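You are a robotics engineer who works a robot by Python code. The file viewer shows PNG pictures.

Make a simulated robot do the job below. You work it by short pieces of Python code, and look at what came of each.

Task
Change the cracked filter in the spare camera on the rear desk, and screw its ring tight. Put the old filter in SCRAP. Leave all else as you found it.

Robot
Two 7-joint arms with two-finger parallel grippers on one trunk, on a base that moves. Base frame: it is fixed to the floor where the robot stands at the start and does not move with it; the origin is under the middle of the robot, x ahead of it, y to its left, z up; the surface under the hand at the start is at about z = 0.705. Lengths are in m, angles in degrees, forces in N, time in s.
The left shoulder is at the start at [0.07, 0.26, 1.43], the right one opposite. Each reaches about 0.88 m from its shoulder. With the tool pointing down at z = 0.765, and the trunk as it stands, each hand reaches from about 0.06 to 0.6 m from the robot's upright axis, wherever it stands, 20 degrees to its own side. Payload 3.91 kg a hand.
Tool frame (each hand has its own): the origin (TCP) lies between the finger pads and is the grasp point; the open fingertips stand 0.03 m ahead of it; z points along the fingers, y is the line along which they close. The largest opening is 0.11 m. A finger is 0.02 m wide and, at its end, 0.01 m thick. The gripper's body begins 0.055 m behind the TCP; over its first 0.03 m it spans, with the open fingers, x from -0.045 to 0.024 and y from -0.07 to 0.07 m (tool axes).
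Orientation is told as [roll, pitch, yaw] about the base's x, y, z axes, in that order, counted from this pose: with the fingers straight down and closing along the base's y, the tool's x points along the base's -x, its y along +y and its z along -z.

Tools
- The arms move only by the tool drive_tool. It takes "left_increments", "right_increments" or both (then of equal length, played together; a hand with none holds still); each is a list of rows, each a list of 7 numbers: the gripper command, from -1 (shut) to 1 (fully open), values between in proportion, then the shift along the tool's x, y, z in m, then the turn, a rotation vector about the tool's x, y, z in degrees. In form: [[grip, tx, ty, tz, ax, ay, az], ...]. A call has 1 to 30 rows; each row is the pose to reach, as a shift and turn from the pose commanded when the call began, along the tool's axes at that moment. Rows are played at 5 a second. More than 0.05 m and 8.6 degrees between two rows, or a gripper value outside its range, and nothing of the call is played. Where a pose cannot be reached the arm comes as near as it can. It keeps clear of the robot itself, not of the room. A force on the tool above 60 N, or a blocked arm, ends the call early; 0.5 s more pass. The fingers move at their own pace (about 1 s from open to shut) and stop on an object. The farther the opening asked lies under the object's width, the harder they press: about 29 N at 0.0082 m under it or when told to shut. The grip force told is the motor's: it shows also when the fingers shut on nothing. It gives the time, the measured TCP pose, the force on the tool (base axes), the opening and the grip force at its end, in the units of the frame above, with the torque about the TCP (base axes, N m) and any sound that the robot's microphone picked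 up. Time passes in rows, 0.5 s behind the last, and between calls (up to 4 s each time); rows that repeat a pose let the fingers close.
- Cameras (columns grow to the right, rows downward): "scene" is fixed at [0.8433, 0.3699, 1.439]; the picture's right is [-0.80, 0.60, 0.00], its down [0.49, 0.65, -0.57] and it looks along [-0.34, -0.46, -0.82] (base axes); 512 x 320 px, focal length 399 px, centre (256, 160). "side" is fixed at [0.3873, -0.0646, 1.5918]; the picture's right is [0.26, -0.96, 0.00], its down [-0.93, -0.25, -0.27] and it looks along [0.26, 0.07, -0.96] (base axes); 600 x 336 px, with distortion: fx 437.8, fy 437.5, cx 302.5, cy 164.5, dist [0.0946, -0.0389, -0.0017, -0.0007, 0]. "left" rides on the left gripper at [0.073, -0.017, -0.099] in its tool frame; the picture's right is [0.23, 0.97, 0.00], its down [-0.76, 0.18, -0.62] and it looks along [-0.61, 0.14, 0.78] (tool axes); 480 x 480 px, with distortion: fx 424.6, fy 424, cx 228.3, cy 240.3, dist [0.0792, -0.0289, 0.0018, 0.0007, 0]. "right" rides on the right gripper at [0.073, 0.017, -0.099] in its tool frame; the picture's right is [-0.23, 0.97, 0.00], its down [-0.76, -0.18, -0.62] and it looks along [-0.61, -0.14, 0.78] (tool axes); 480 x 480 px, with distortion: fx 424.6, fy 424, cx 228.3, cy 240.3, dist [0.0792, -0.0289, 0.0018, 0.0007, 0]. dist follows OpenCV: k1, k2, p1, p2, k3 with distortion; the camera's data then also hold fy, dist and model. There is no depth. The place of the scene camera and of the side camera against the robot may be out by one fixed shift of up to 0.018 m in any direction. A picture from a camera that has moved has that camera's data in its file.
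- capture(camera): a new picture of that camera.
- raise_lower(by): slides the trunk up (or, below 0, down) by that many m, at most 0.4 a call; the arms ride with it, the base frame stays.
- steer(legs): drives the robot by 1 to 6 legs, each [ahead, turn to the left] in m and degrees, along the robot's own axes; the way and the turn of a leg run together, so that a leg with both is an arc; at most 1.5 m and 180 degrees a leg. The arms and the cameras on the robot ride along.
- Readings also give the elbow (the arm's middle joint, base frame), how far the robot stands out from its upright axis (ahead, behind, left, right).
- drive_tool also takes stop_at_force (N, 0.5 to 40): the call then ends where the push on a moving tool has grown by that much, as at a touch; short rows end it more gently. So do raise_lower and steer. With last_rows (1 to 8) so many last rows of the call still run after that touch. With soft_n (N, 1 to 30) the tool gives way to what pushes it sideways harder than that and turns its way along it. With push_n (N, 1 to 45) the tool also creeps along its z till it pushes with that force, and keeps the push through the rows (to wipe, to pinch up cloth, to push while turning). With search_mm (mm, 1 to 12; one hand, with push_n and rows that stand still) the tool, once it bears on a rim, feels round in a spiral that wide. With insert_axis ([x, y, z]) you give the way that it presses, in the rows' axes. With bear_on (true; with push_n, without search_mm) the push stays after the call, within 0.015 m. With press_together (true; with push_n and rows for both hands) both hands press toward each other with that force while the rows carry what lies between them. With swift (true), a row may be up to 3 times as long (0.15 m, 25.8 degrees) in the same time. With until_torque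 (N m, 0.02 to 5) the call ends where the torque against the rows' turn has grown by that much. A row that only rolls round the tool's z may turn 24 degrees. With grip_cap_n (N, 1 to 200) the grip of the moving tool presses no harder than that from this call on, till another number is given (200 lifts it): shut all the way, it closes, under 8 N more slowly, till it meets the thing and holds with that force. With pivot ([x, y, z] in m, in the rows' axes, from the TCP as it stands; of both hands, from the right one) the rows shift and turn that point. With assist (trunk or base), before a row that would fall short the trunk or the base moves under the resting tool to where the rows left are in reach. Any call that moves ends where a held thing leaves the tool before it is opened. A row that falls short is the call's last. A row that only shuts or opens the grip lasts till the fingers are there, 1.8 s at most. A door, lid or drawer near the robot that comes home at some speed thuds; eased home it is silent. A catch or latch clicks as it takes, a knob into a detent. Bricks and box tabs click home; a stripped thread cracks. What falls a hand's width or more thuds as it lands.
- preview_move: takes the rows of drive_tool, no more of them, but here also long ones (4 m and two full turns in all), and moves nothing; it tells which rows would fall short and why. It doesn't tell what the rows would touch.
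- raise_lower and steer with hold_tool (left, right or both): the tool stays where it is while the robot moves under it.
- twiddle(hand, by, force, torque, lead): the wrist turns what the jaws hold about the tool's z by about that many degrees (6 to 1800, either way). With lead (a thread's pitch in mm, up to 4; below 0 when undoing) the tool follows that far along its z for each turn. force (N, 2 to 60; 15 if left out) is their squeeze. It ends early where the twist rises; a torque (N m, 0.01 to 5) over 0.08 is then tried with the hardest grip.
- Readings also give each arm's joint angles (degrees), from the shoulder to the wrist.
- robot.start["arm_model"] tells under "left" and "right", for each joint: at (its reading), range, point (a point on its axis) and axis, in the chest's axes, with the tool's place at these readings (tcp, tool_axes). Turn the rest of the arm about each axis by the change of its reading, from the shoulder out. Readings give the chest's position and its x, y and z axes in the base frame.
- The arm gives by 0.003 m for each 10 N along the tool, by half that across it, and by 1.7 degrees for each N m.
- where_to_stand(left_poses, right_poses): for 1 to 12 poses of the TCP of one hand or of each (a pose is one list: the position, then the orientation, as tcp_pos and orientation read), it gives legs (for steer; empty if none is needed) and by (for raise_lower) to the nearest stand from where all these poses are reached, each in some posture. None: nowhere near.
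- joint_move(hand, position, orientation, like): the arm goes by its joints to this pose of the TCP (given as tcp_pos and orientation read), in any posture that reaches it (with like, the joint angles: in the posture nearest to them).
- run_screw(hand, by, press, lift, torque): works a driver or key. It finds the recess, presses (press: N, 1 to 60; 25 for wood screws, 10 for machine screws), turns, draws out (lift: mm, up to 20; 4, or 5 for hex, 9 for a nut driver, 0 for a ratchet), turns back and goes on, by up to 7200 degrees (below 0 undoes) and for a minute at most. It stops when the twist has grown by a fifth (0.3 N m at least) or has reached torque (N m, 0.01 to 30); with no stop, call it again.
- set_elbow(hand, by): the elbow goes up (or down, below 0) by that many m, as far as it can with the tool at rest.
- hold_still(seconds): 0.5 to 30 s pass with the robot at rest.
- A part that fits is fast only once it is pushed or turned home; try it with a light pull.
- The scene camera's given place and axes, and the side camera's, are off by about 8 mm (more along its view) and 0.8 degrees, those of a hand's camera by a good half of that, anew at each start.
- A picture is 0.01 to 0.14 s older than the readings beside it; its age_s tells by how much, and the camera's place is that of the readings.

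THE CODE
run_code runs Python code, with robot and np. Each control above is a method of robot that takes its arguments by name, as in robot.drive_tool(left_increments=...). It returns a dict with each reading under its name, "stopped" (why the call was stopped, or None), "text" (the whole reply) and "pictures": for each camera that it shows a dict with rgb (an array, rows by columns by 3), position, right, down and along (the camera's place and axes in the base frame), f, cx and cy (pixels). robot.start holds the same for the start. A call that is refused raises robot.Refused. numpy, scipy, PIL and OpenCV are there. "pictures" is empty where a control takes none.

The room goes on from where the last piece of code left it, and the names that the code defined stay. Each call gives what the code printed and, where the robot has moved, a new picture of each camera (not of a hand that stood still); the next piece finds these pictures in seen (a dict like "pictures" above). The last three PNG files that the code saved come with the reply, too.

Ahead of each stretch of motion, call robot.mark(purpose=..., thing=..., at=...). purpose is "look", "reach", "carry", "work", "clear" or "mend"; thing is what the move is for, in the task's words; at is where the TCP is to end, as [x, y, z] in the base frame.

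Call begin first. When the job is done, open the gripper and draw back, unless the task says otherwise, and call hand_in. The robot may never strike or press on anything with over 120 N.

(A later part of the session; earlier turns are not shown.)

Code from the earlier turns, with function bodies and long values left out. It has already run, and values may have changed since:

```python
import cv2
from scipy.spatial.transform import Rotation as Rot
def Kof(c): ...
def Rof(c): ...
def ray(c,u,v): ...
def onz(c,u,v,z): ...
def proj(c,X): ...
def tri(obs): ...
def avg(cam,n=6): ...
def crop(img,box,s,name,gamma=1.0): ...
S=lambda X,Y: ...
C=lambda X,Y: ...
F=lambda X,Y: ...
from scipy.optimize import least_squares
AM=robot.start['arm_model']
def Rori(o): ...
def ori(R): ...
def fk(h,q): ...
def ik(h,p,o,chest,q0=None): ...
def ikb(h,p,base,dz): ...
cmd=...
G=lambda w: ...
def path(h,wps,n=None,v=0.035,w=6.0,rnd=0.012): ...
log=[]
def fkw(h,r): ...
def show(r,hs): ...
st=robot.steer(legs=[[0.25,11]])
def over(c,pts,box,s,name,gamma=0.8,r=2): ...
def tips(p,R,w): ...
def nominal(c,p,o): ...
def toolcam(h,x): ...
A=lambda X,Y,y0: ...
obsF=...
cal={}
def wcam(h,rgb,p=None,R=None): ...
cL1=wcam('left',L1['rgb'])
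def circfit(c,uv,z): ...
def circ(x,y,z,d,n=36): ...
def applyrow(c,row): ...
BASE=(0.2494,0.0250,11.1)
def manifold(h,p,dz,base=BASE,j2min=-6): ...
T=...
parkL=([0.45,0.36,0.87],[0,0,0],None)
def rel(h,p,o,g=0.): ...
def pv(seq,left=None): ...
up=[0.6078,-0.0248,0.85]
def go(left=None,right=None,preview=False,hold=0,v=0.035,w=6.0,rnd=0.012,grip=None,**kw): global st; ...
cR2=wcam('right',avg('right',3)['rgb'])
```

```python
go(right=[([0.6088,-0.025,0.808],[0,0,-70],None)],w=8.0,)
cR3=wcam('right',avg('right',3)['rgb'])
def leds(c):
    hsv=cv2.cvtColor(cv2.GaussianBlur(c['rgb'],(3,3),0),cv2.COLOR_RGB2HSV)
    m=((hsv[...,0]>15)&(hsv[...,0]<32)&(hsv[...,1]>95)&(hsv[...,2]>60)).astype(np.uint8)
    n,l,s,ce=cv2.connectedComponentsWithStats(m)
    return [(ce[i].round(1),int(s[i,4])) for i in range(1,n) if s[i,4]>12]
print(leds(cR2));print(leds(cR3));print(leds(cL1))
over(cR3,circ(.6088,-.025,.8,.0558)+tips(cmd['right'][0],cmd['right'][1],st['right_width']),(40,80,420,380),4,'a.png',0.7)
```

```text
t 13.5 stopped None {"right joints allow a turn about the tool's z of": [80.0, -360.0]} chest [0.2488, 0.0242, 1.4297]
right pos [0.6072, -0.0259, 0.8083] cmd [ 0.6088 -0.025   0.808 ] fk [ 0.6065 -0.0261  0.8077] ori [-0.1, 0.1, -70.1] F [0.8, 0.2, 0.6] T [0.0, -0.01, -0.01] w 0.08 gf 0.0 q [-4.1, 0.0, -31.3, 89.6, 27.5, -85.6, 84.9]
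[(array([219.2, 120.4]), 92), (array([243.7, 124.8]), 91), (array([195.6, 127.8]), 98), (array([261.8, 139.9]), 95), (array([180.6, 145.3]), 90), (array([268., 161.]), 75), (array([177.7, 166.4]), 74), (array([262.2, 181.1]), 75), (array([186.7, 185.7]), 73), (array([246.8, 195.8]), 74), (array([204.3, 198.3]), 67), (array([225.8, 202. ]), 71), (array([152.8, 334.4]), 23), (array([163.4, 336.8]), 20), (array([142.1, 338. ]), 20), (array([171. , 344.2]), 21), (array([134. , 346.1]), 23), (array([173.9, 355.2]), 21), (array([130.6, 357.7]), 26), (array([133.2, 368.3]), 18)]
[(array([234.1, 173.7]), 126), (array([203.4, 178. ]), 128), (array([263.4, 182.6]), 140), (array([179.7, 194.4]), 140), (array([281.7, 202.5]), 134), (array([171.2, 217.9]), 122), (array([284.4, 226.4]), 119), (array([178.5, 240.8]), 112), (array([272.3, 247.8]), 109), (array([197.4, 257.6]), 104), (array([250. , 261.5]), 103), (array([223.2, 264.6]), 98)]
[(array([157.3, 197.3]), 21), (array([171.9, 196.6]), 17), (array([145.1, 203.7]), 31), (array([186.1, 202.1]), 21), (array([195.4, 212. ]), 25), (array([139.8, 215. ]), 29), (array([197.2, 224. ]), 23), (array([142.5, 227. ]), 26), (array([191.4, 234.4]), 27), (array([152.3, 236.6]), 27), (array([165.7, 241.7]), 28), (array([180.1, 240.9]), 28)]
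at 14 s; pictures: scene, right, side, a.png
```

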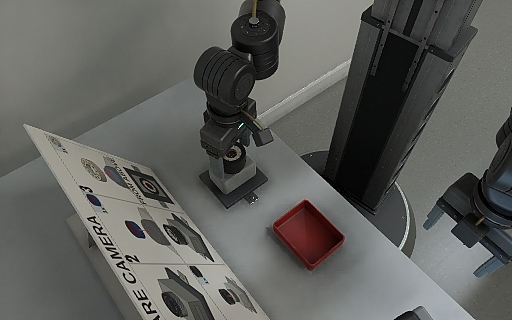

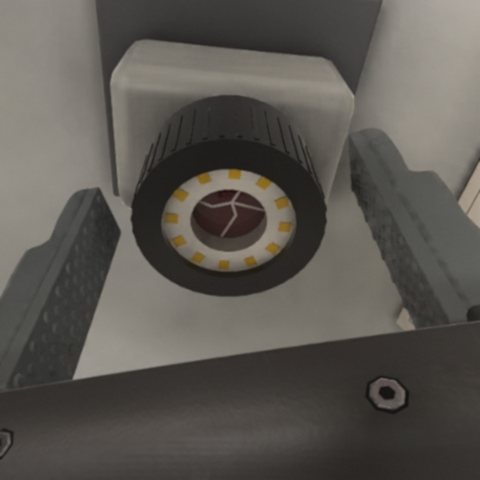

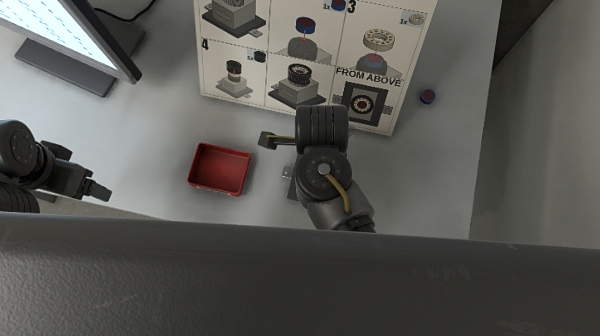

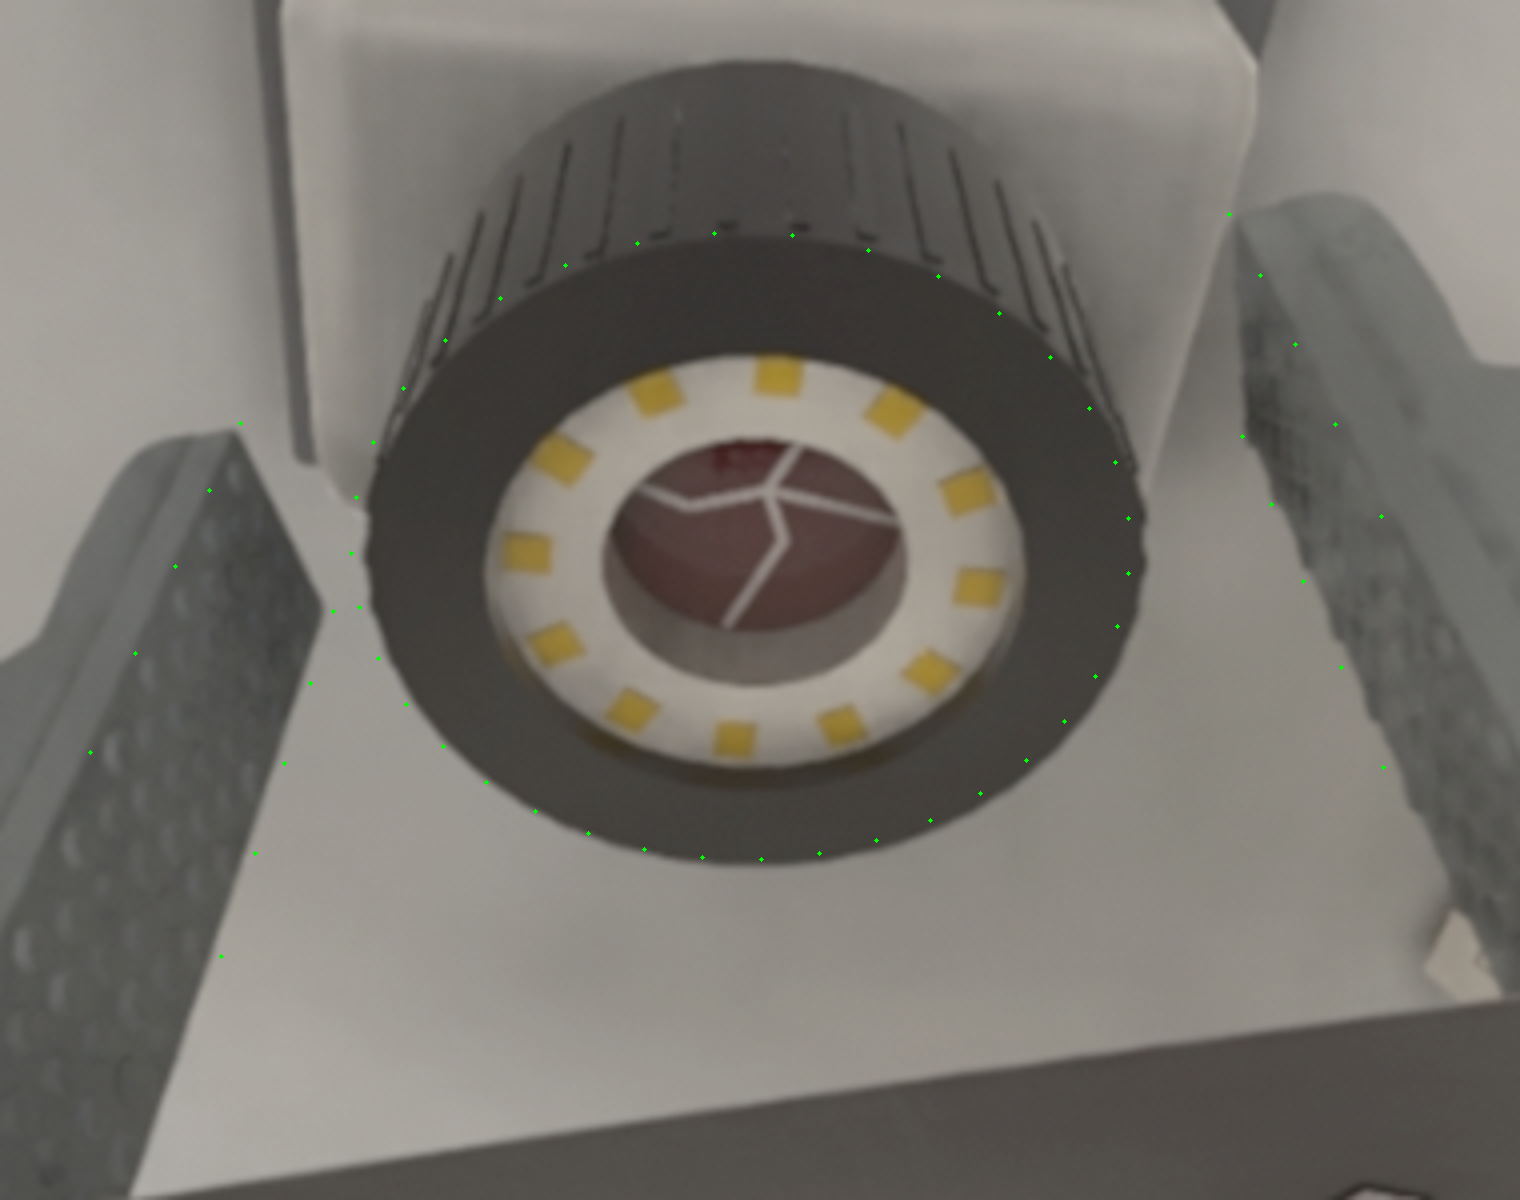

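```python
obsF['right']+= [([.01,-.04,.03],(40+236/4-.5,80+429/4-.5)),([-.01,-.04,.03],(40+325/4-.5,80+608/4-.5)),([.01,.04,.03],(40+1232/4-.5,80+216/4-.5))]
views=[(cR2,[l[0] for l in leds(cR2)][:12]),(cR3,[l[0] for l in leds(cR3)])]
def BA(views):
    def f(x):
        cal['right']=x[:6];c=toolcam('right',x[:6]);cx,cy,cz,r,ph,fw,fy_=x[6:13]
        pts=np.array([o[0] for o in obsF['right']]);pts[:,0]+=np.sign(pts[:,0])*fw;pts[:,1]+=np.sign(pts[:,1])*fy_
        res=[(proj(c,pts)-[o[1] for o in obsF['right']]).ravel()/0.7,x[:3]/0.004,x[3:6]/np.radians(.4),[fw/0.0005,fy_/0.0005]]
        for i,(v,uv) in enumerate(views):
            e=x[13+6*i:19+6*i];c=wcam('right',None,v['tp']+e[:3],Rot.from_rotvec(e[3:]).as_matrix()@v['tR'])
            a=ph+np.arange(12)*np.pi/6;pp=proj(c,np.c_[cx+r*np.cos(a),cy+r*np.sin(a),cz+0*a]);uv=np.array(uv)
            j=np.argmin(((uv[:,None]-pp[None])**2).sum(2),1);res+=[(pp[j]-uv).ravel()/0.3,e[:3]/0.0003,e[3:]/np.radians(.1)]
        return np.concatenate(res)
    X=onz(views[0][0],*views[0][1][0],.797)
    s=least_squares(f,np.r_[cal['right'],.61,-.0255,.797,.0165,np.arctan2(X[1]+.0255,X[0]-.61),0,0,np.zeros(6*len(views))],x_scale=0.002)
    cal['right']=s.x[:6];print(s.x[:3],np.degrees(s.x[3:6]),s.x[6:13],s.x[13:],np.sqrt(np.mean(s.fun**2)))
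    print('sd',np.sqrt(np.diag(np.linalg.inv(s.jac.T@s.jac)))[:13]);return s.x
xb=BA(views)
def recam(c): return wcam('right',c['rgb'],c['tp'],c['tR'])
cR2=recam(cR2);cR3=recam(cR3)
uv=[(40+X/4-.5,80+Y/4-.5) for X,Y in [(367,555),(400,680),(560,825),(750,866),(950,822),(1100,690),(1146,560),(755,238),(560,278),(950,280)]]
for z in(.798,.8,.802):print(z,circfit(cR3,uv,z))
uv=[(40+X/4-.5,80+Y/4-.5) for X,Y in [(530,158),(630,88),(755,60),(880,86),(985,160)]]
for z in(.76,.762,.764):print(z,circfit(cR3,uv,z),onz(cR3,*uv[2],z))
```

```text
[-0.0015 -0.0018  0.0056] [-0.0551 -0.058  -0.149 ] [ 0.6101 -0.0258  0.7971  0.0171 -3.1138 -0.0003  0.0008] [-0.0001  0.     -0.0001  0.0008  0.0006 -0.0021  0.0001 -0.      0.0001
 -0.0003  0.0001  0.0021] 0.7045022975611953
sd [0.0006 0.0006 0.0009 0.0034 0.0037 0.0017 0.0003 0.0003 0.0006 0.0001
 0.0027 0.0001 0.0003]
0.798 (array([ 0.6101, -0.0272]), np.float64(0.058), np.float64(0.00013))
0.8 (array([ 0.6099, -0.0257]), np.float64(0.0569), np.float64(0.00013))
0.802 (array([ 0.6098, -0.0242]), np.float64(0.0557), np.float64(0.00013))
0.76 (array([ 0.6104, -0.0272]), np.float64(0.0536), np.float64(5e-05)) [ 0.607  -0.0006  0.76  ]
0.762 (array([ 0.6102, -0.0261]), np.float64(0.0528), np.float64(5e-05)) [0.6069 0.0002 0.762 ]
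0.764 (array([ 0.6101, -0.025 ]), np.float64(0.052), np.float64(5e-05)) [0.6068 0.0009 0.764 ]
at 14 s; pictures: none, as the robot has not moved
```

```python
AX=np.array([0.610,-0.0258])
go(right=[([*AX,0.806],None,G(0.066))],grip=-1)
cR4=wcam('right',avg('right',3)['rgb']);print(leds(cR4))
over(cR4,circ(*AX,.8,.0565),(40,80,420,380),4,'a.png',0.7)
```

```text
t 15.3 stopped None {"right joints allow a turn about the tool's z of": [80.0, -360.0]} chest [0.2488, 0.024, 1.4297]
right pos [0.6082, -0.0247, 0.8059] cmd [ 0.61   -0.0258  0.806 ] fk [ 0.6082 -0.0258  0.806 ] ori [-0.2, 0.1, -70.2] F [-0.4, 0.5, 0.2] T [0.01, 0.0, -0.02] w 0.0551 gf 28.5 q [-4.0, -0.4, -30.7, 89.0, 27.3, -85.2, 84.6]
[(array([229.1, 175.1]), 131), (array([198. , 179.9]), 136), (array([259. , 184.3]), 141), (array([174.3, 196.5]), 148), (array([278.2, 204.3]), 142), (array([166. , 220.5]), 122), (array([281.2, 228.8]), 125), (array([173.7, 243.9]), 115), (array([269.2, 250.4]), 115), (array([193.3, 260.6]), 106), (array([247. , 264.3]), 105), (array([219.7, 267.7]), 103)]
at 15 s; pictures: scene, right, side, a.png
```

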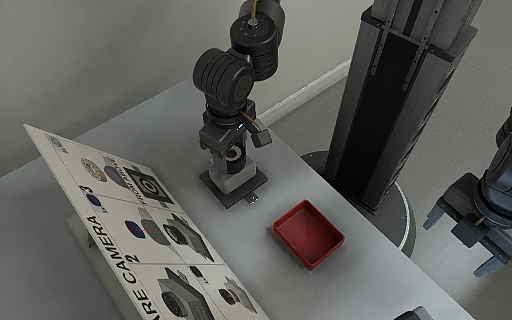

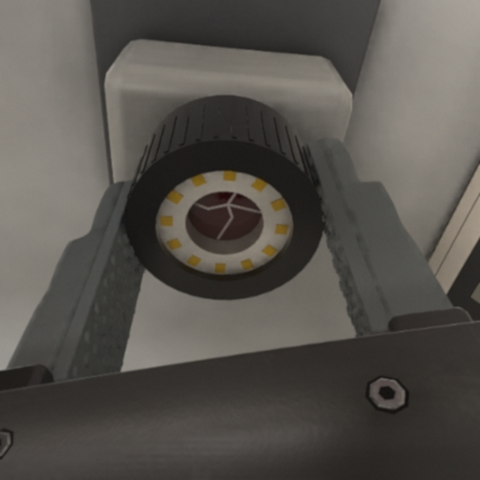

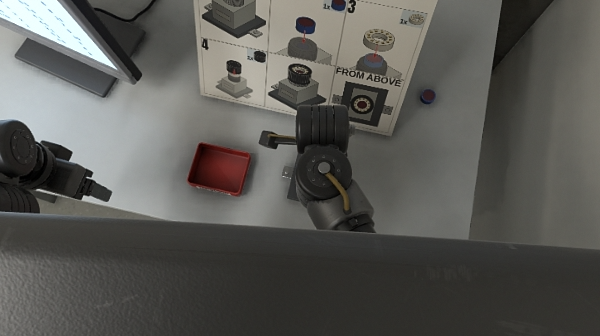

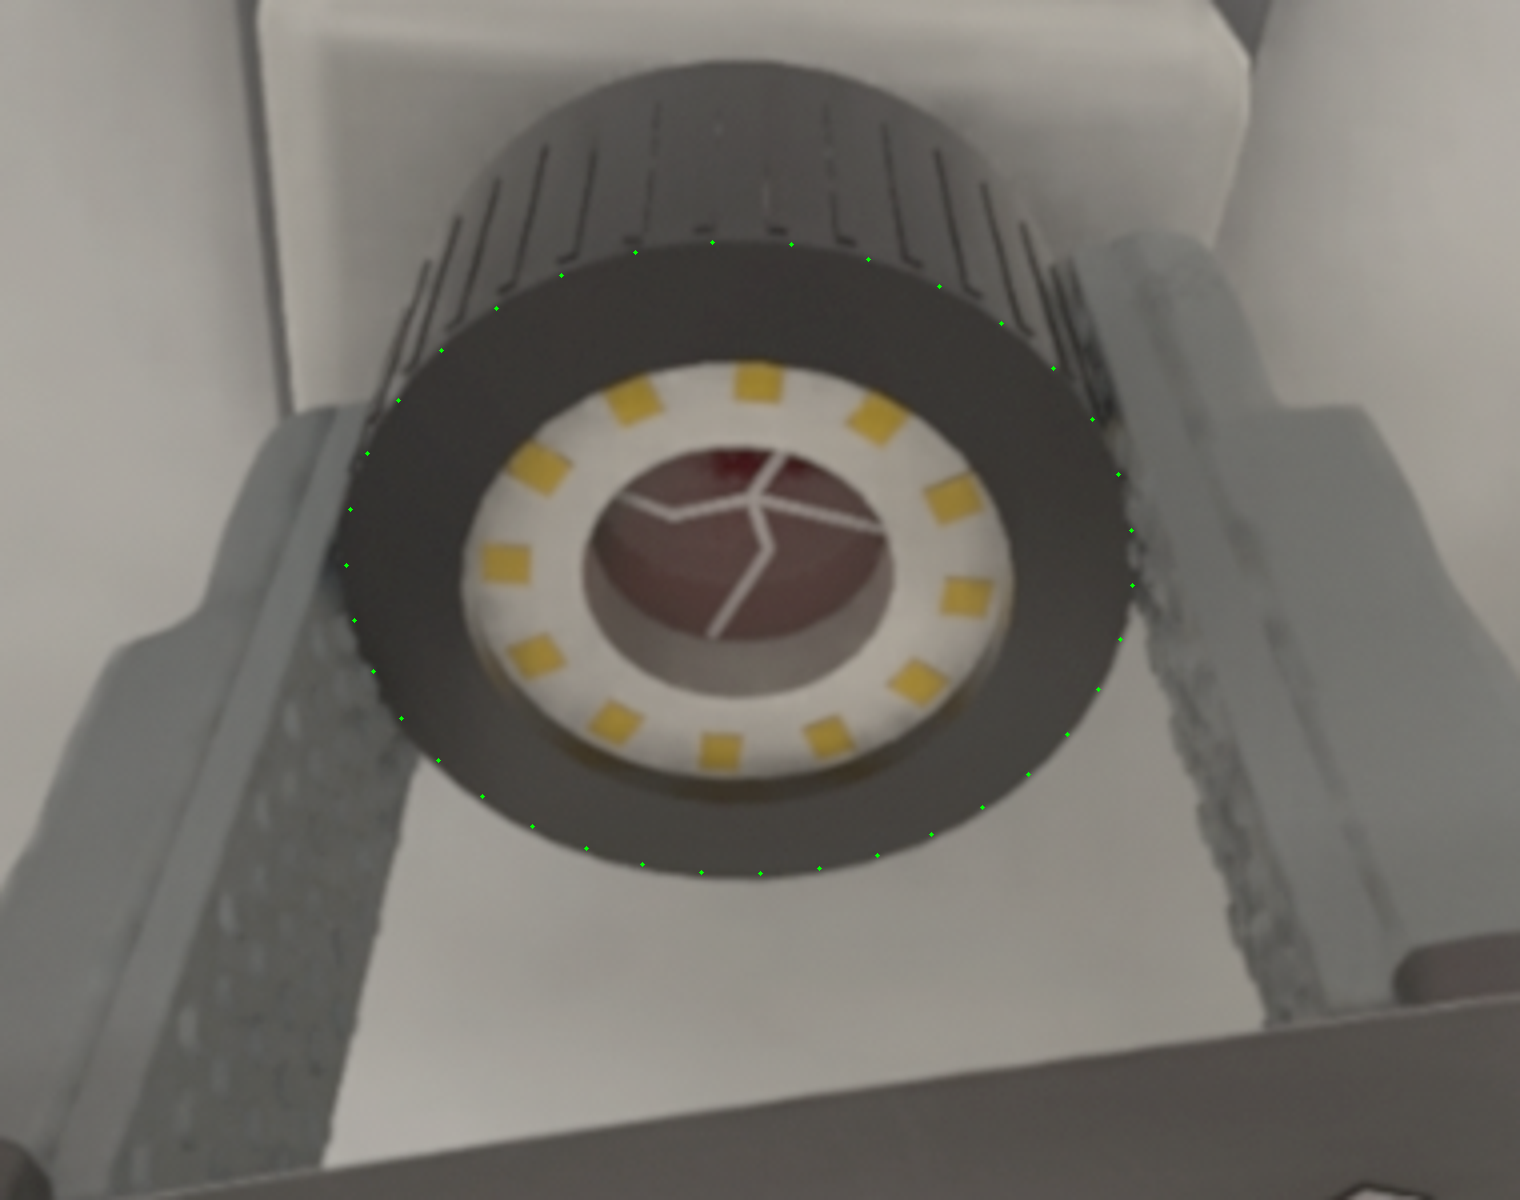

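```python
def play(rows,h='right',check=True,**kw):
    global st
    rows=[[float(a) for a in r] for r in rows]
    if check:
        t=robot.preview_move(**{h+'_increments':rows})['text']
        if 'every row is in reach' not in t: raise RuntimeError(t)
    st=robot.drive_tool(**{h+'_increments':rows},**kw)
    cmd[h]=applyrow(cmd[h],rows[-1]);log.append((st,{k:[np.copy(a) for a in cmd[k]] for k in cmd}));show(st,[h]);return st
def ramp(total,first=(4,8,14,20),last=(16,8),mx=23.5):
    rest=abs(total)-sum(first)-sum(last);n=int(np.ceil(rest/mx))
    return np.sign(total)*np.cumsum(list(first)+[rest/n]*n+list(last))
robot.mark(purpose='work',thing="spare camera's ring",at=[0.6085,-0.0258,0.812])
play([[-1,0,0,a/360*0.0025,0,0,a] for a in ramp(-240)],until_torque=2.0)
cR5=wcam('right',avg('right',3)['rgb']);print(leds(cR5))
over(cR5,circ(*AX,.8+.0025*240/360,.0565),(40,80,420,380),4,'a.png',0.7)
```

```text
t 18.5 stopped None {"right joints allow a turn about the tool's z of": [320.0, -190.0]} chest [0.248, 0.0242, 1.4299]
right pos [0.6065, -0.0252, 0.8074] cmd [ 0.61   -0.0258  0.8077] fk [ 0.6059 -0.0251  0.8071] ori [-0.1, -0.1, 170.6] F [-0.9, 6.4, -0.6] T [0.0, -0.11, -0.02] w 0.0551 gf 28.8 q [15.4, 12.5, -43.8, 81.3, -74.3, -69.4, -44.6]
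[(array([229. , 174.9]), 84), (array([199., 179.]), 92), (array([258. , 183.3]), 98), (array([175.9, 194.9]), 111), (array([277.6, 201.9]), 136), (array([166.9, 217.7]), 106), (array([280.7, 226.1]), 118), (array([173.4, 240.9]), 109), (array([268.6, 247.5]), 100), (array([193.1, 257.7]), 101), (array([246.4, 261.5]), 100), (array([219.3, 264.4]), 81)]
at 19 s; pictures: scene, right, side, a.png
```

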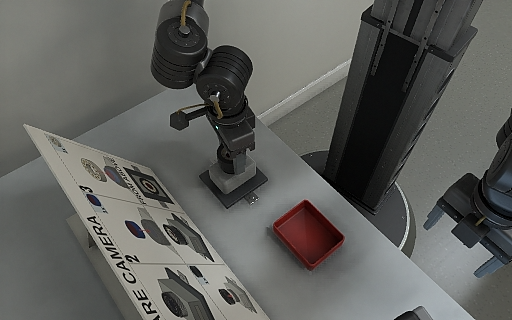

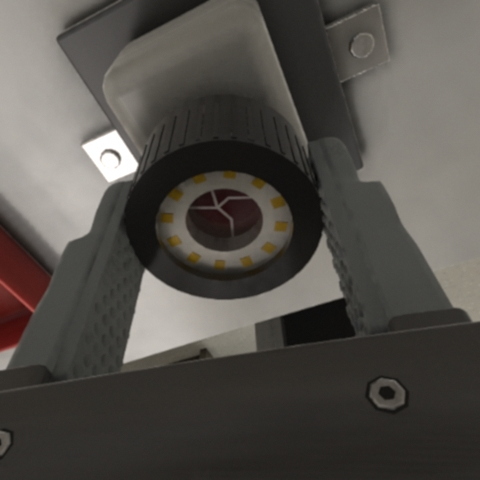

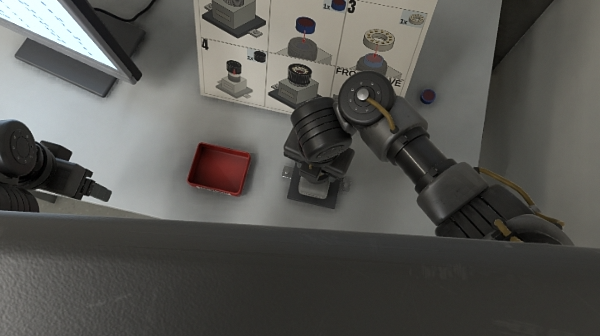

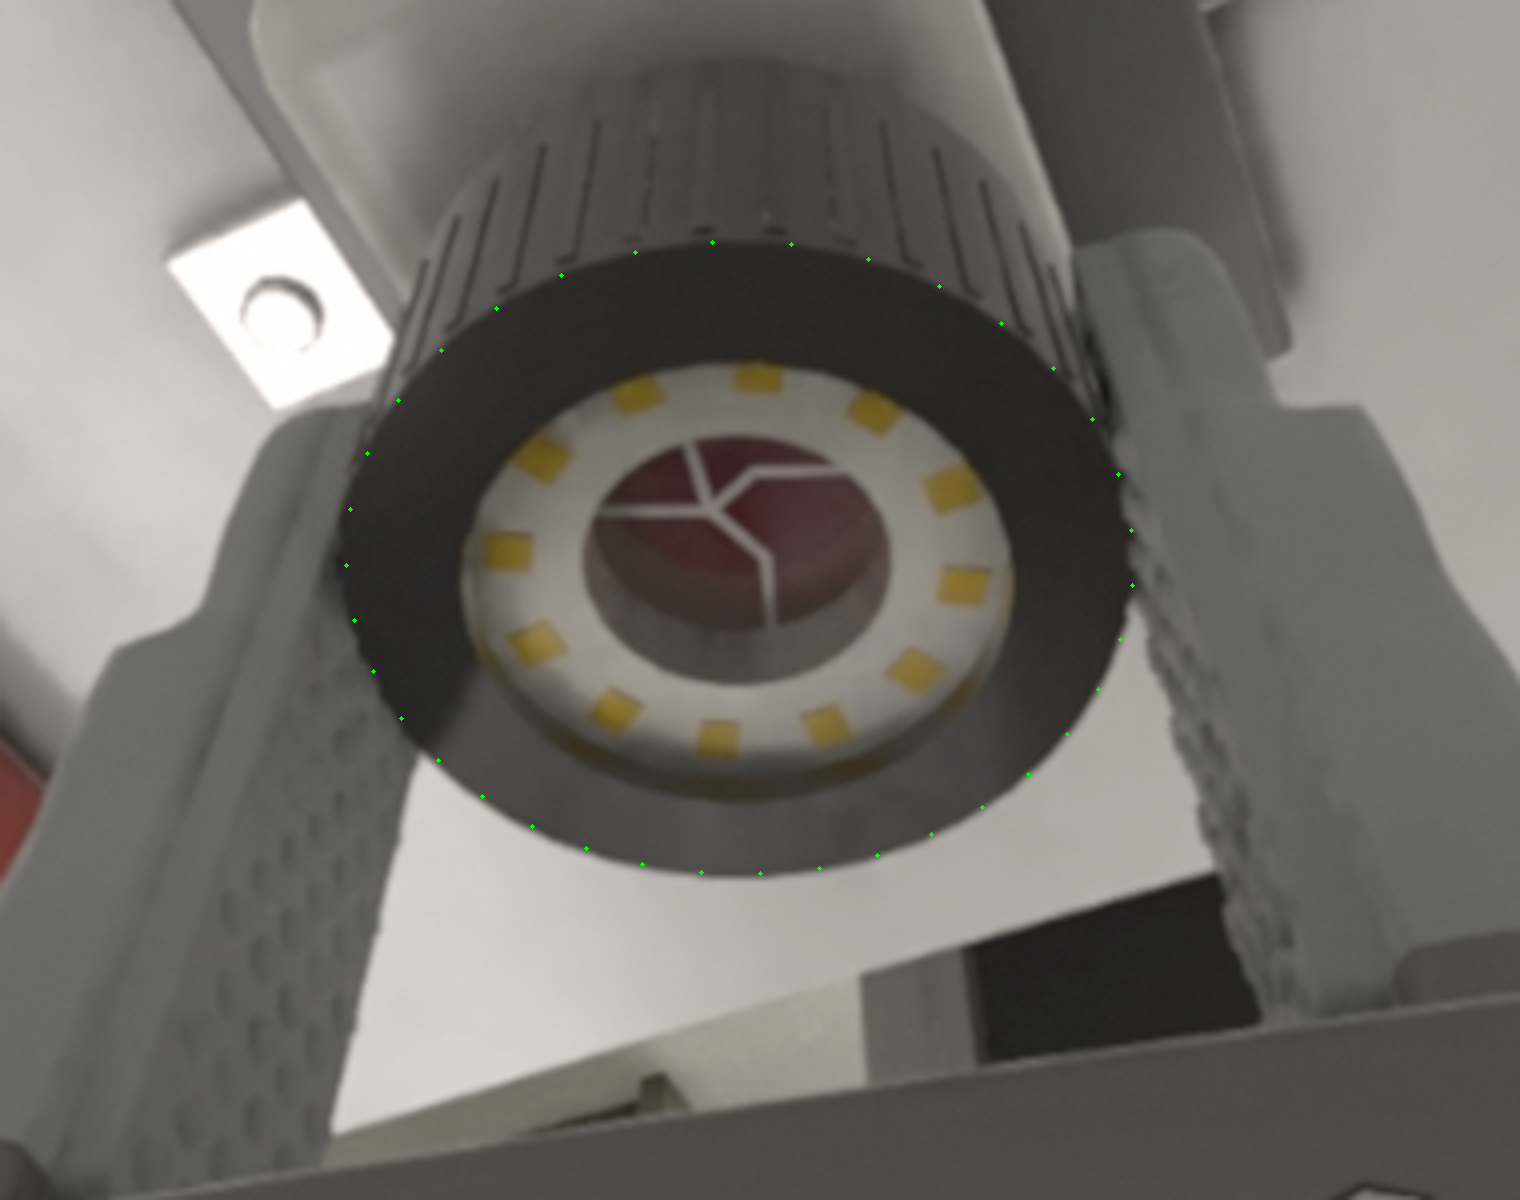

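```python
print(st['right_elbow'])
def ledpose(c,uv=None,r=0.0171):
    """centre of the LED circle (taken as level), world and tool frame"""
    if uv is None: uv=[l[0] for l in leds(c) if l[1]>40]
    uv=np.array(uv,float);zs=np.arange(.70,.92,.0001);zs=zs[zs<c['position'][2]-.05]
    X=np.array([onz(c,u,v,.75) for u,v in uv]);s=np.linalg.lstsq(np.c_[2*X[:,:2],np.ones(len(X))],(X[:,:2]**2).sum(1),rcond=None)[0];r0=np.sqrt(s[2]+s[:2]@s[:2])
    W=c['position']+(np.r_[s[:2],.75]-c['position'])*r/r0
    return W,c['tR'].T@(W-c['tp'])
for c in (cR4,cR5):
    uv=[l[0] for l in leds(c)][4:];print(ledpose(c,uv),circfit(c,uv,.7971))
an=ramp(-140,first=(8,16))
play([[-1,0,0,a/360*0.0025-0.0012*(a/an[-1])**2,0,0,a] for a in an],until_torque=1.5)
print(st['right_elbow'])
cR6=wcam('right',avg('right',3)['rgb']);print(leds(cR6))
over(cR6,[],(40,80,420,380),3,'a.png',0.7)
```

```text
[0.4991, -0.2565, 1.0775]
(array([ 0.6099, -0.0259,  0.7973]), array([-0.0001, -0.0001,  0.0087])) (array([ 0.6099, -0.0261]), np.float64(0.0343), np.float64(4e-05))
(array([ 0.6099, -0.0256,  0.7975]), array([-0.0002, -0.0002,  0.0102])) (array([ 0.6096, -0.0255]), np.float64(0.0343), np.float64(9e-05))
t 20.6 stopped None {"right joints allow a turn about the tool's z of": [360.0, -50.0]} chest [0.2502, 0.0246, 1.4301]
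right pos [0.6084, -0.0252, 0.8069] cmd [ 0.61   -0.0258  0.8098] fk [ 0.6091 -0.0249  0.8091] ori [0.1, -0.2, -50.2] F [0.0, 1.6, -5.5] T [0.05, -0.01, -0.04] w 0.0551 gf 28.3 q [38.6, 18.2, -87.1, 84.0, -65.5, -45.9, -154.7]
[0.6126, -0.262, 1.1395]
[(array([218.7, 173.8]), 60), (array([248.5, 178. ]), 68), (array([190.3, 182. ]), 81), (array([271.8, 193.2]), 104), (array([170.9, 200.5]), 126), (array([281.2, 216.1]), 130), (array([167.6, 224.5]), 125), (array([274.2, 239. ]), 120), (array([179.7, 245.9]), 109), (array([254.5, 255.2]), 88), (array([202.1, 259.6]), 108), (array([228.8, 262.3]), 91)]
at 21 s; pictures: scene, right, side, a.png
```

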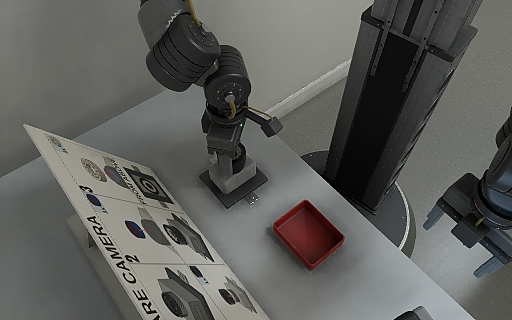

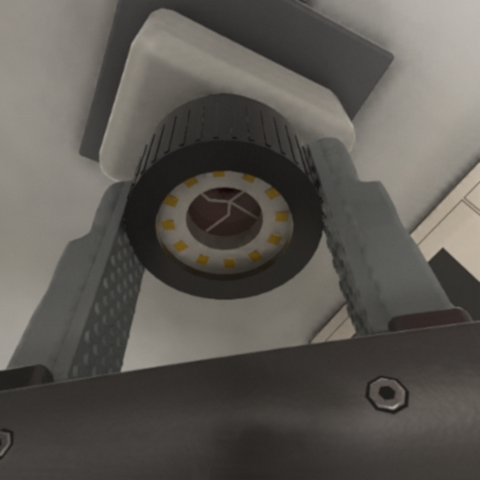

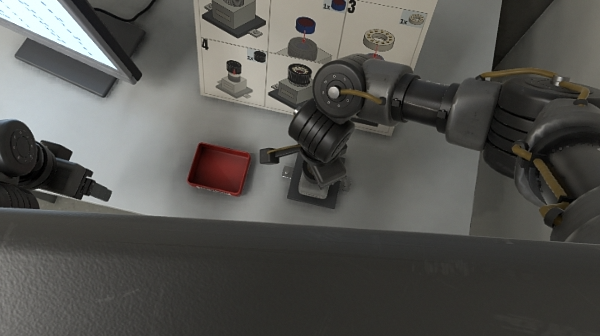

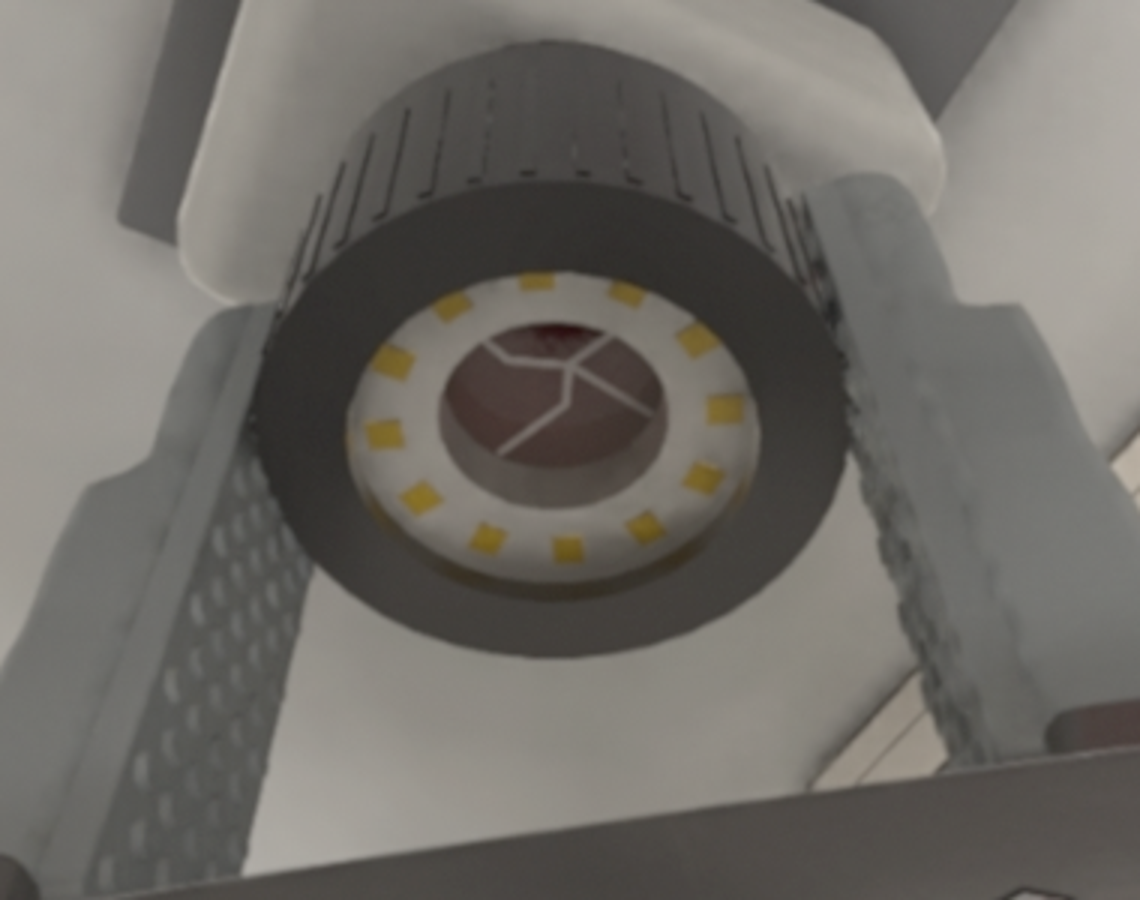

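```python
print(ledpose(cR6,[l[0] for l in leds(cR6)][4:]))
undone=380
def regrip(back,dz=0.0,wo=0.068):
    an=ramp(back,first=(10,18),last=(16,8))
    return play([[G(wo),0,0,0,0,0,0]]+[[G(wo),0,0,dz*a/an[-1],0,0,a] for a in an]+[[-1,0,0,dz,0,0,an[-1]]])
regrip(340,dz=0.0014)
an=ramp(-300,first=(8,16))
play([[-1,0,0,a/360*0.002-0.0014*(a/an[-1])**2,0,0,a] for a in an],until_torque=1.5);undone+=300
cR7=wcam('right',avg('right',3)['rgb']);print(ledpose(cR7,[l[0] for l in leds(cR7)][-7:]))
```

```text
(array([ 0.61  , -0.0261,  0.7985]), array([-0.0002, -0.0002,  0.0113]))
t 26.3 stopped None {"right joints allow a turn about the tool's z of": [130.0, -360.0]} chest [0.2487, 0.0244, 1.4296]
right pos [0.6089, -0.025, 0.8069] cmd [ 0.61   -0.0258  0.8084] fk [ 0.6094 -0.0254  0.8084] ori [-0.1, 0.1, -30.2] F [0.2, -0.2, 0.2] T [-0.02, 0.01, -0.03] w 0.0548 gf 28.9 q [-3.9, 1.9, -27.7, 90.5, 2.4, -86.2, 66.5]
t 29.7 stopped None {"right joints allow a turn about the tool's z of": [360.0, -90.0]} chest [0.2496, 0.0243, 1.4298]
right pos [0.6089, -0.0267, 0.8097] cmd [ 0.61   -0.0258  0.8115] fk [ 0.6082 -0.0265  0.8101] ori [0.0, -0.3, -90.2] F [0.4, 1.1, -1.4] T [0.09, -0.06, -0.04] w 0.0548 gf 28.9 q [33.0, 18.2, -76.7, 83.4, -69.8, -51.1, -119.9]
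(array([ 0.61  , -0.0246,  0.7996]), array([ 0.0012, -0.    ,  0.0119]))
at 30 s; pictures: scene, right, side
```

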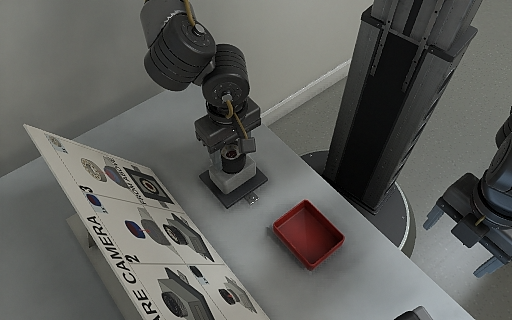

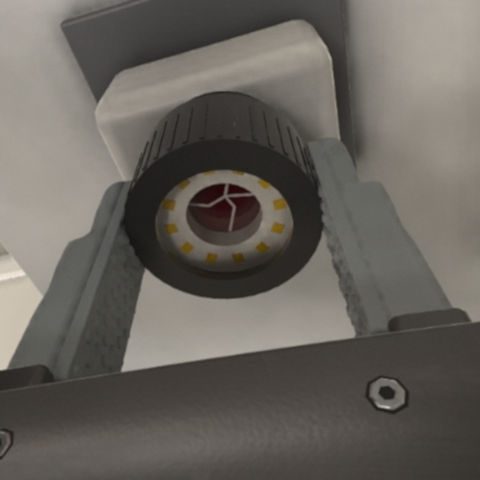

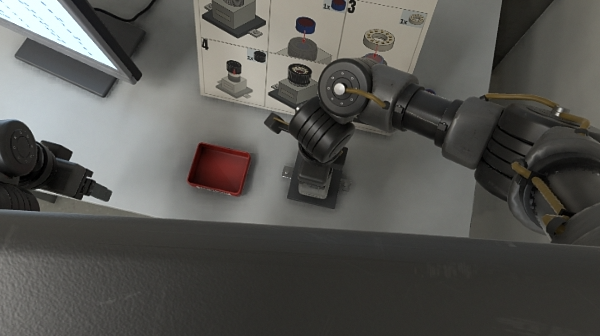

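```python
RINGP=np.array([0.545,-0.265])
robot.mark(purpose='carry',thing="spare camera's ring",at=[*RINGP,0.746])
play([[-1,0,0,-z,0,0,0] for z in (0.003,0.008,0.014,0.022,0.030,0.038,0.042)],stop_at_force=7)
cR8=wcam('right',avg('right',3)['rgb'])
```

```text
t 30.7 stopped stopped in row 2 (right hand): the force on the tool changed by as much as was asked; the commanded pose now lies on the row's line, as far along as the tool got {"right joints allow a turn about the tool's z of": [360.0, -90.0], 'stopped in row 2 (right hand)': "the force on the tool changed by as much as was asked; the commanded pose now lies on the row's line, as far along as the tool got"} chest [0.2478, 0.0238, 1.4302]
right pos [0.6089, -0.0267, 0.8097] cmd [ 0.61   -0.0258  0.8535] fk [ 0.6078 -0.0265  0.8104] ori [-0.1, -0.3, -90.3] F [-1.6, -1.1, 1.0] T [-0.02, 0.0, -0.01] w 0.0548 gf 28.9 q [33.1, 18.1, -76.7, 83.1, -69.7, -50.9, -119.9]
at 31 s; pictures: scene, side
```

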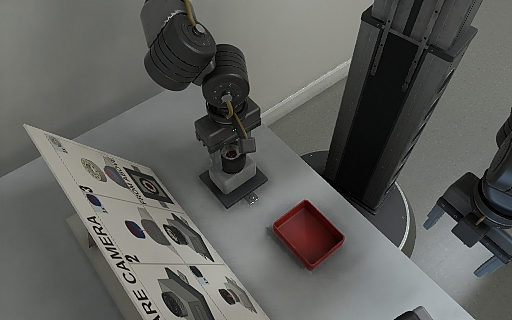

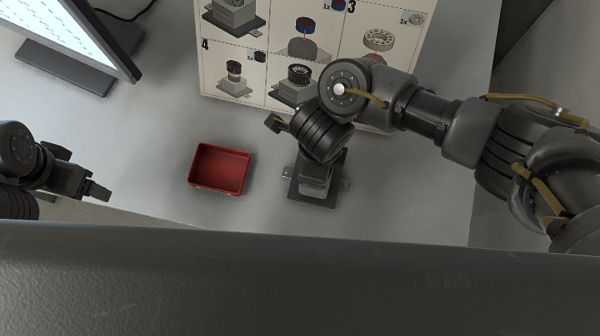

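```python
def zfromled(c,uv):
    p,d,_=circfit(c,uv,.7973);o=c['position'];k=np.linalg.norm(AX-o[:2])/np.linalg.norm(p-o[:2])
    return c['tp'][2]+(k-1)*(o[2]-.7973)
print([zfromled(c,[l[0] for l in leds(c)][-7:]) for c in (cR4,cR5,cR6,cR7)])
cmd['right'][0][2]=0.8103
robot.mark(purpose='work',thing="spare camera's ring",at=[0.6085,-0.0258,0.814])
regrip(320)
an=ramp(-300,first=(8,16))
play([[-1,0,0,a/360*0.0022-0.002*(a/an[-1])**2,0,0,a] for a in an],until_torque=1.5);undone+=300
cR8=wcam('right',avg('right',3)['rgb']);print(leds(cR8),zfromled(cR8,[l[0] for l in leds(cR8)][-5:]))
```

```text
[np.float64(0.8057843389223653), np.float64(0.8071749449420372), np.float64(0.8084316447625174), np.float64(0.8108422293372335)]
t 36.2 stopped None {"right joints allow a turn about the tool's z of": [120.0, -360.0]} chest [0.2483, 0.0237, 1.4297]
right pos [0.608, -0.0254, 0.8098] cmd [ 0.61   -0.0258  0.8103] fk [ 0.6081 -0.0264  0.8101] ori [-0.1, 0.1, -50.3] F [-0.7, 0.3, 0.0] T [0.03, 0.01, -0.01] w 0.0546 gf 28.6 q [-4.1, 1.5, -29.0, 90.8, 10.5, -86.5, 79.9]
t 39.6 stopped None {"right joints allow a turn about the tool's z of": [300.0, -110.0]} chest [0.2515, 0.0245, 1.4305]
right pos [0.6078, -0.0264, 0.8107] cmd [ 0.61   -0.0258  0.8141] fk [ 0.609  -0.026   0.8129] ori [-0.1, 0.0, -109.6] F [-0.5, 3.6, -10.8] T [0.02, -0.15, -0.03] w 0.0546 gf 29.1 q [7.1, 6.9, -27.4, 83.7, -71.6, -80.0, -141.3]
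[(array([192.2, 177.1]), 17), (array([269.7, 187.7]), 77), (array([173.3, 194.3]), 85), (array([280., 210.]), 132), (array([172.2, 216.4]), 40), (array([270.4, 230.7]), 41), (array([181.2, 236.6]), 52), (array([202.4, 248.5]), 25), (array([227.3, 253.9]), 54)] 0.8117535344560741
at 40 s; pictures: scene, right, side
```

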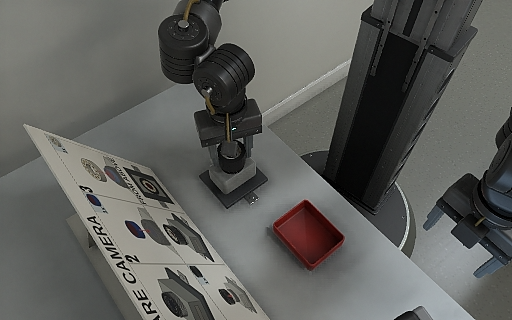

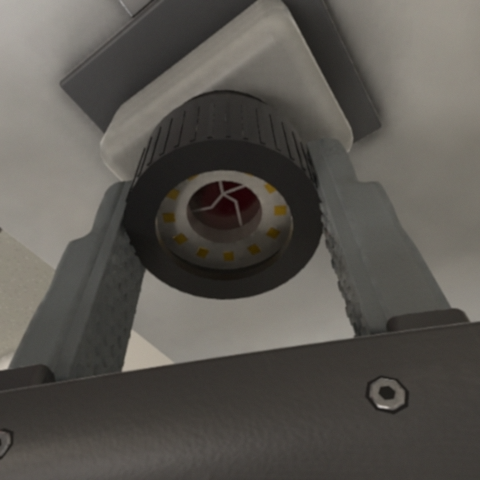

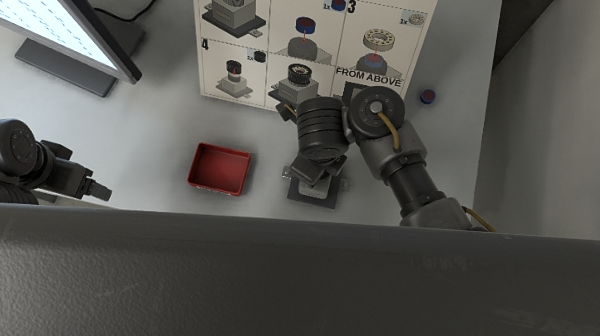

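```python
for k in range(3):
    regrip(310,dz=0.0022)
    an=ramp(-300,first=(8,16))
    play([[-1,0,0,a/360*0.002-0.0022*(a/an[-1])**2,0,0,a] for a in an],until_torque=1.5);undone+=300
    if st['stopped'] or st['right_force'][2]>-3.5: break
print(undone)
```

```text
t 46.0 stopped None {"right joints allow a turn about the tool's z of": [0.0, -360.0]} chest [0.2487, 0.0248, 1.4296]
right pos [0.6083, -0.0257, 0.8133] cmd [ 0.61   -0.0258  0.8119] fk [ 0.6092 -0.0252  0.813 ] ori [-0.3, 0.1, -60.2] F [0.3, 0.0, 3.8] T [0.0, 0.01, 0.06] w 0.0548 gf 28.6 q [-1.1, -8.9, -29.3, 83.5, 70.8, -81.3, 30.1]
t 49.5 stopped None {"right joints allow a turn about the tool's z of": [300.0, -120.0]} chest [0.2491, 0.025, 1.4297]
right pos [0.6074, -0.0262, 0.815] cmd [ 0.61   -0.0258  0.8158] fk [ 0.6086 -0.0262  0.816 ] ori [0.2, 0.1, -119.8] F [0.1, 0.2, -0.8] T [-0.02, 0.02, 0.0] w 0.0548 gf 28.6 q [6.1, 5.8, -24.8, 84.5, -72.0, -81.9, -132.9]
1280
at 49 s; pictures: scene, right, side
```

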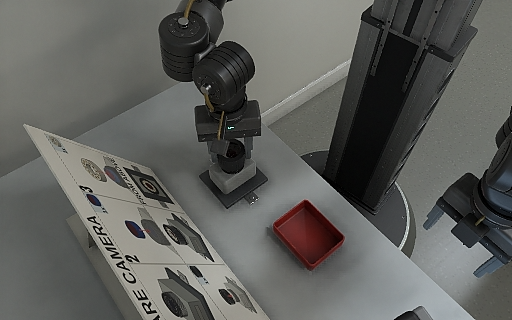

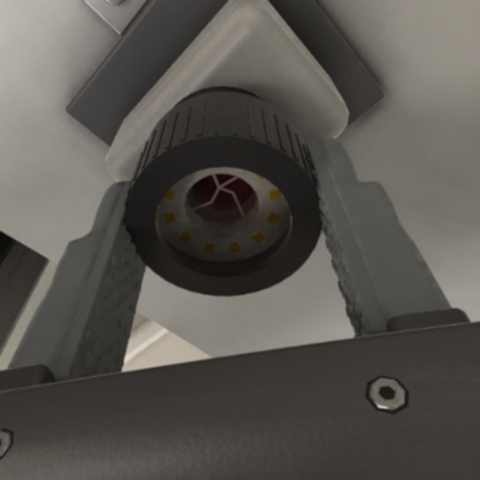

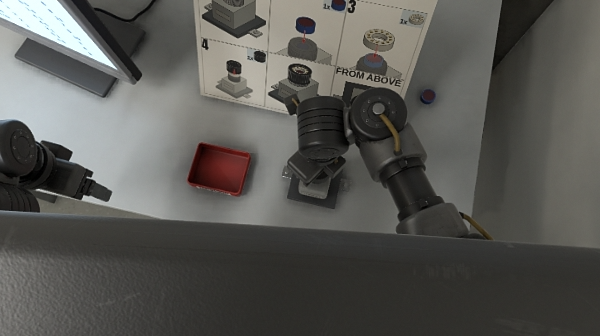

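```python
robot.mark(purpose='carry',thing="spare camera's ring",at=[*RINGP,0.746])
play([[-1,0,0,-z,0,0,0] for z in (0.003,0.008,0.014,0.022,0.030,0.036)],stop_at_force=7)
cR9=wcam('right',avg('right',3)['rgb'])
```

```text
t 51.5 stopped None {"right joints allow a turn about the tool's z of": [360.0, -20.0]} chest [0.2492, 0.0249, 1.4298]
right pos [0.6081, -0.0258, 0.8512] cmd [ 0.61   -0.0258  0.8518] fk [ 0.6088 -0.0253  0.8521] ori [0.0, 0.1, -120.0] F [-0.4, 0.3, -0.7] T [-0.01, 0.01, 0.0] w 0.0546 gf 28.6 q [-1.2, -6.8, -4.3, 93.0, -72.8, -97.2, -152.0]
at 52 s; pictures: scene, right, side
```

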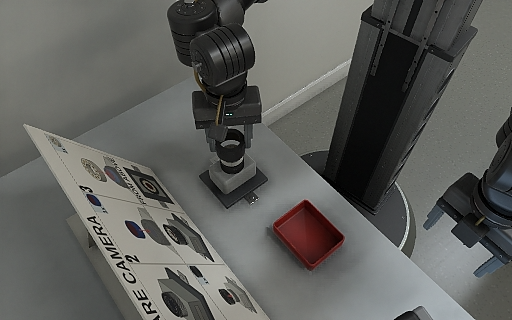

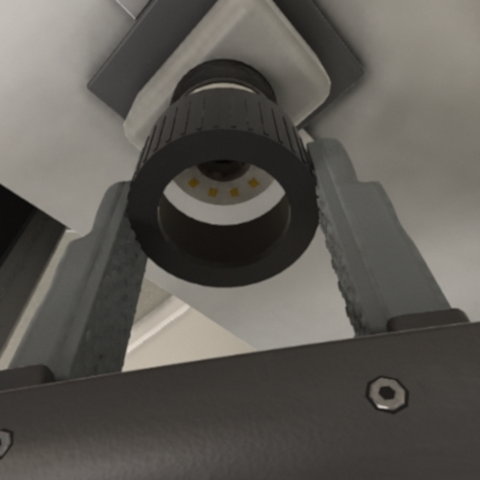

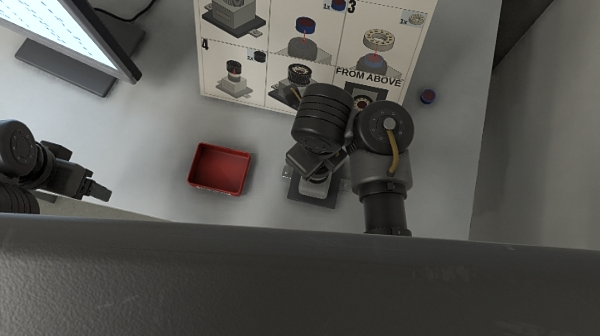

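```python
over(cR9,[],(100,40,350,310),5,'a.png',0.55)
sc=avg('scene',4);crop(sc['rgb'],(195,115,275,210),12,'b.png',0.55)
```

```text
at 52 s; pictures: a.png, b.png
```

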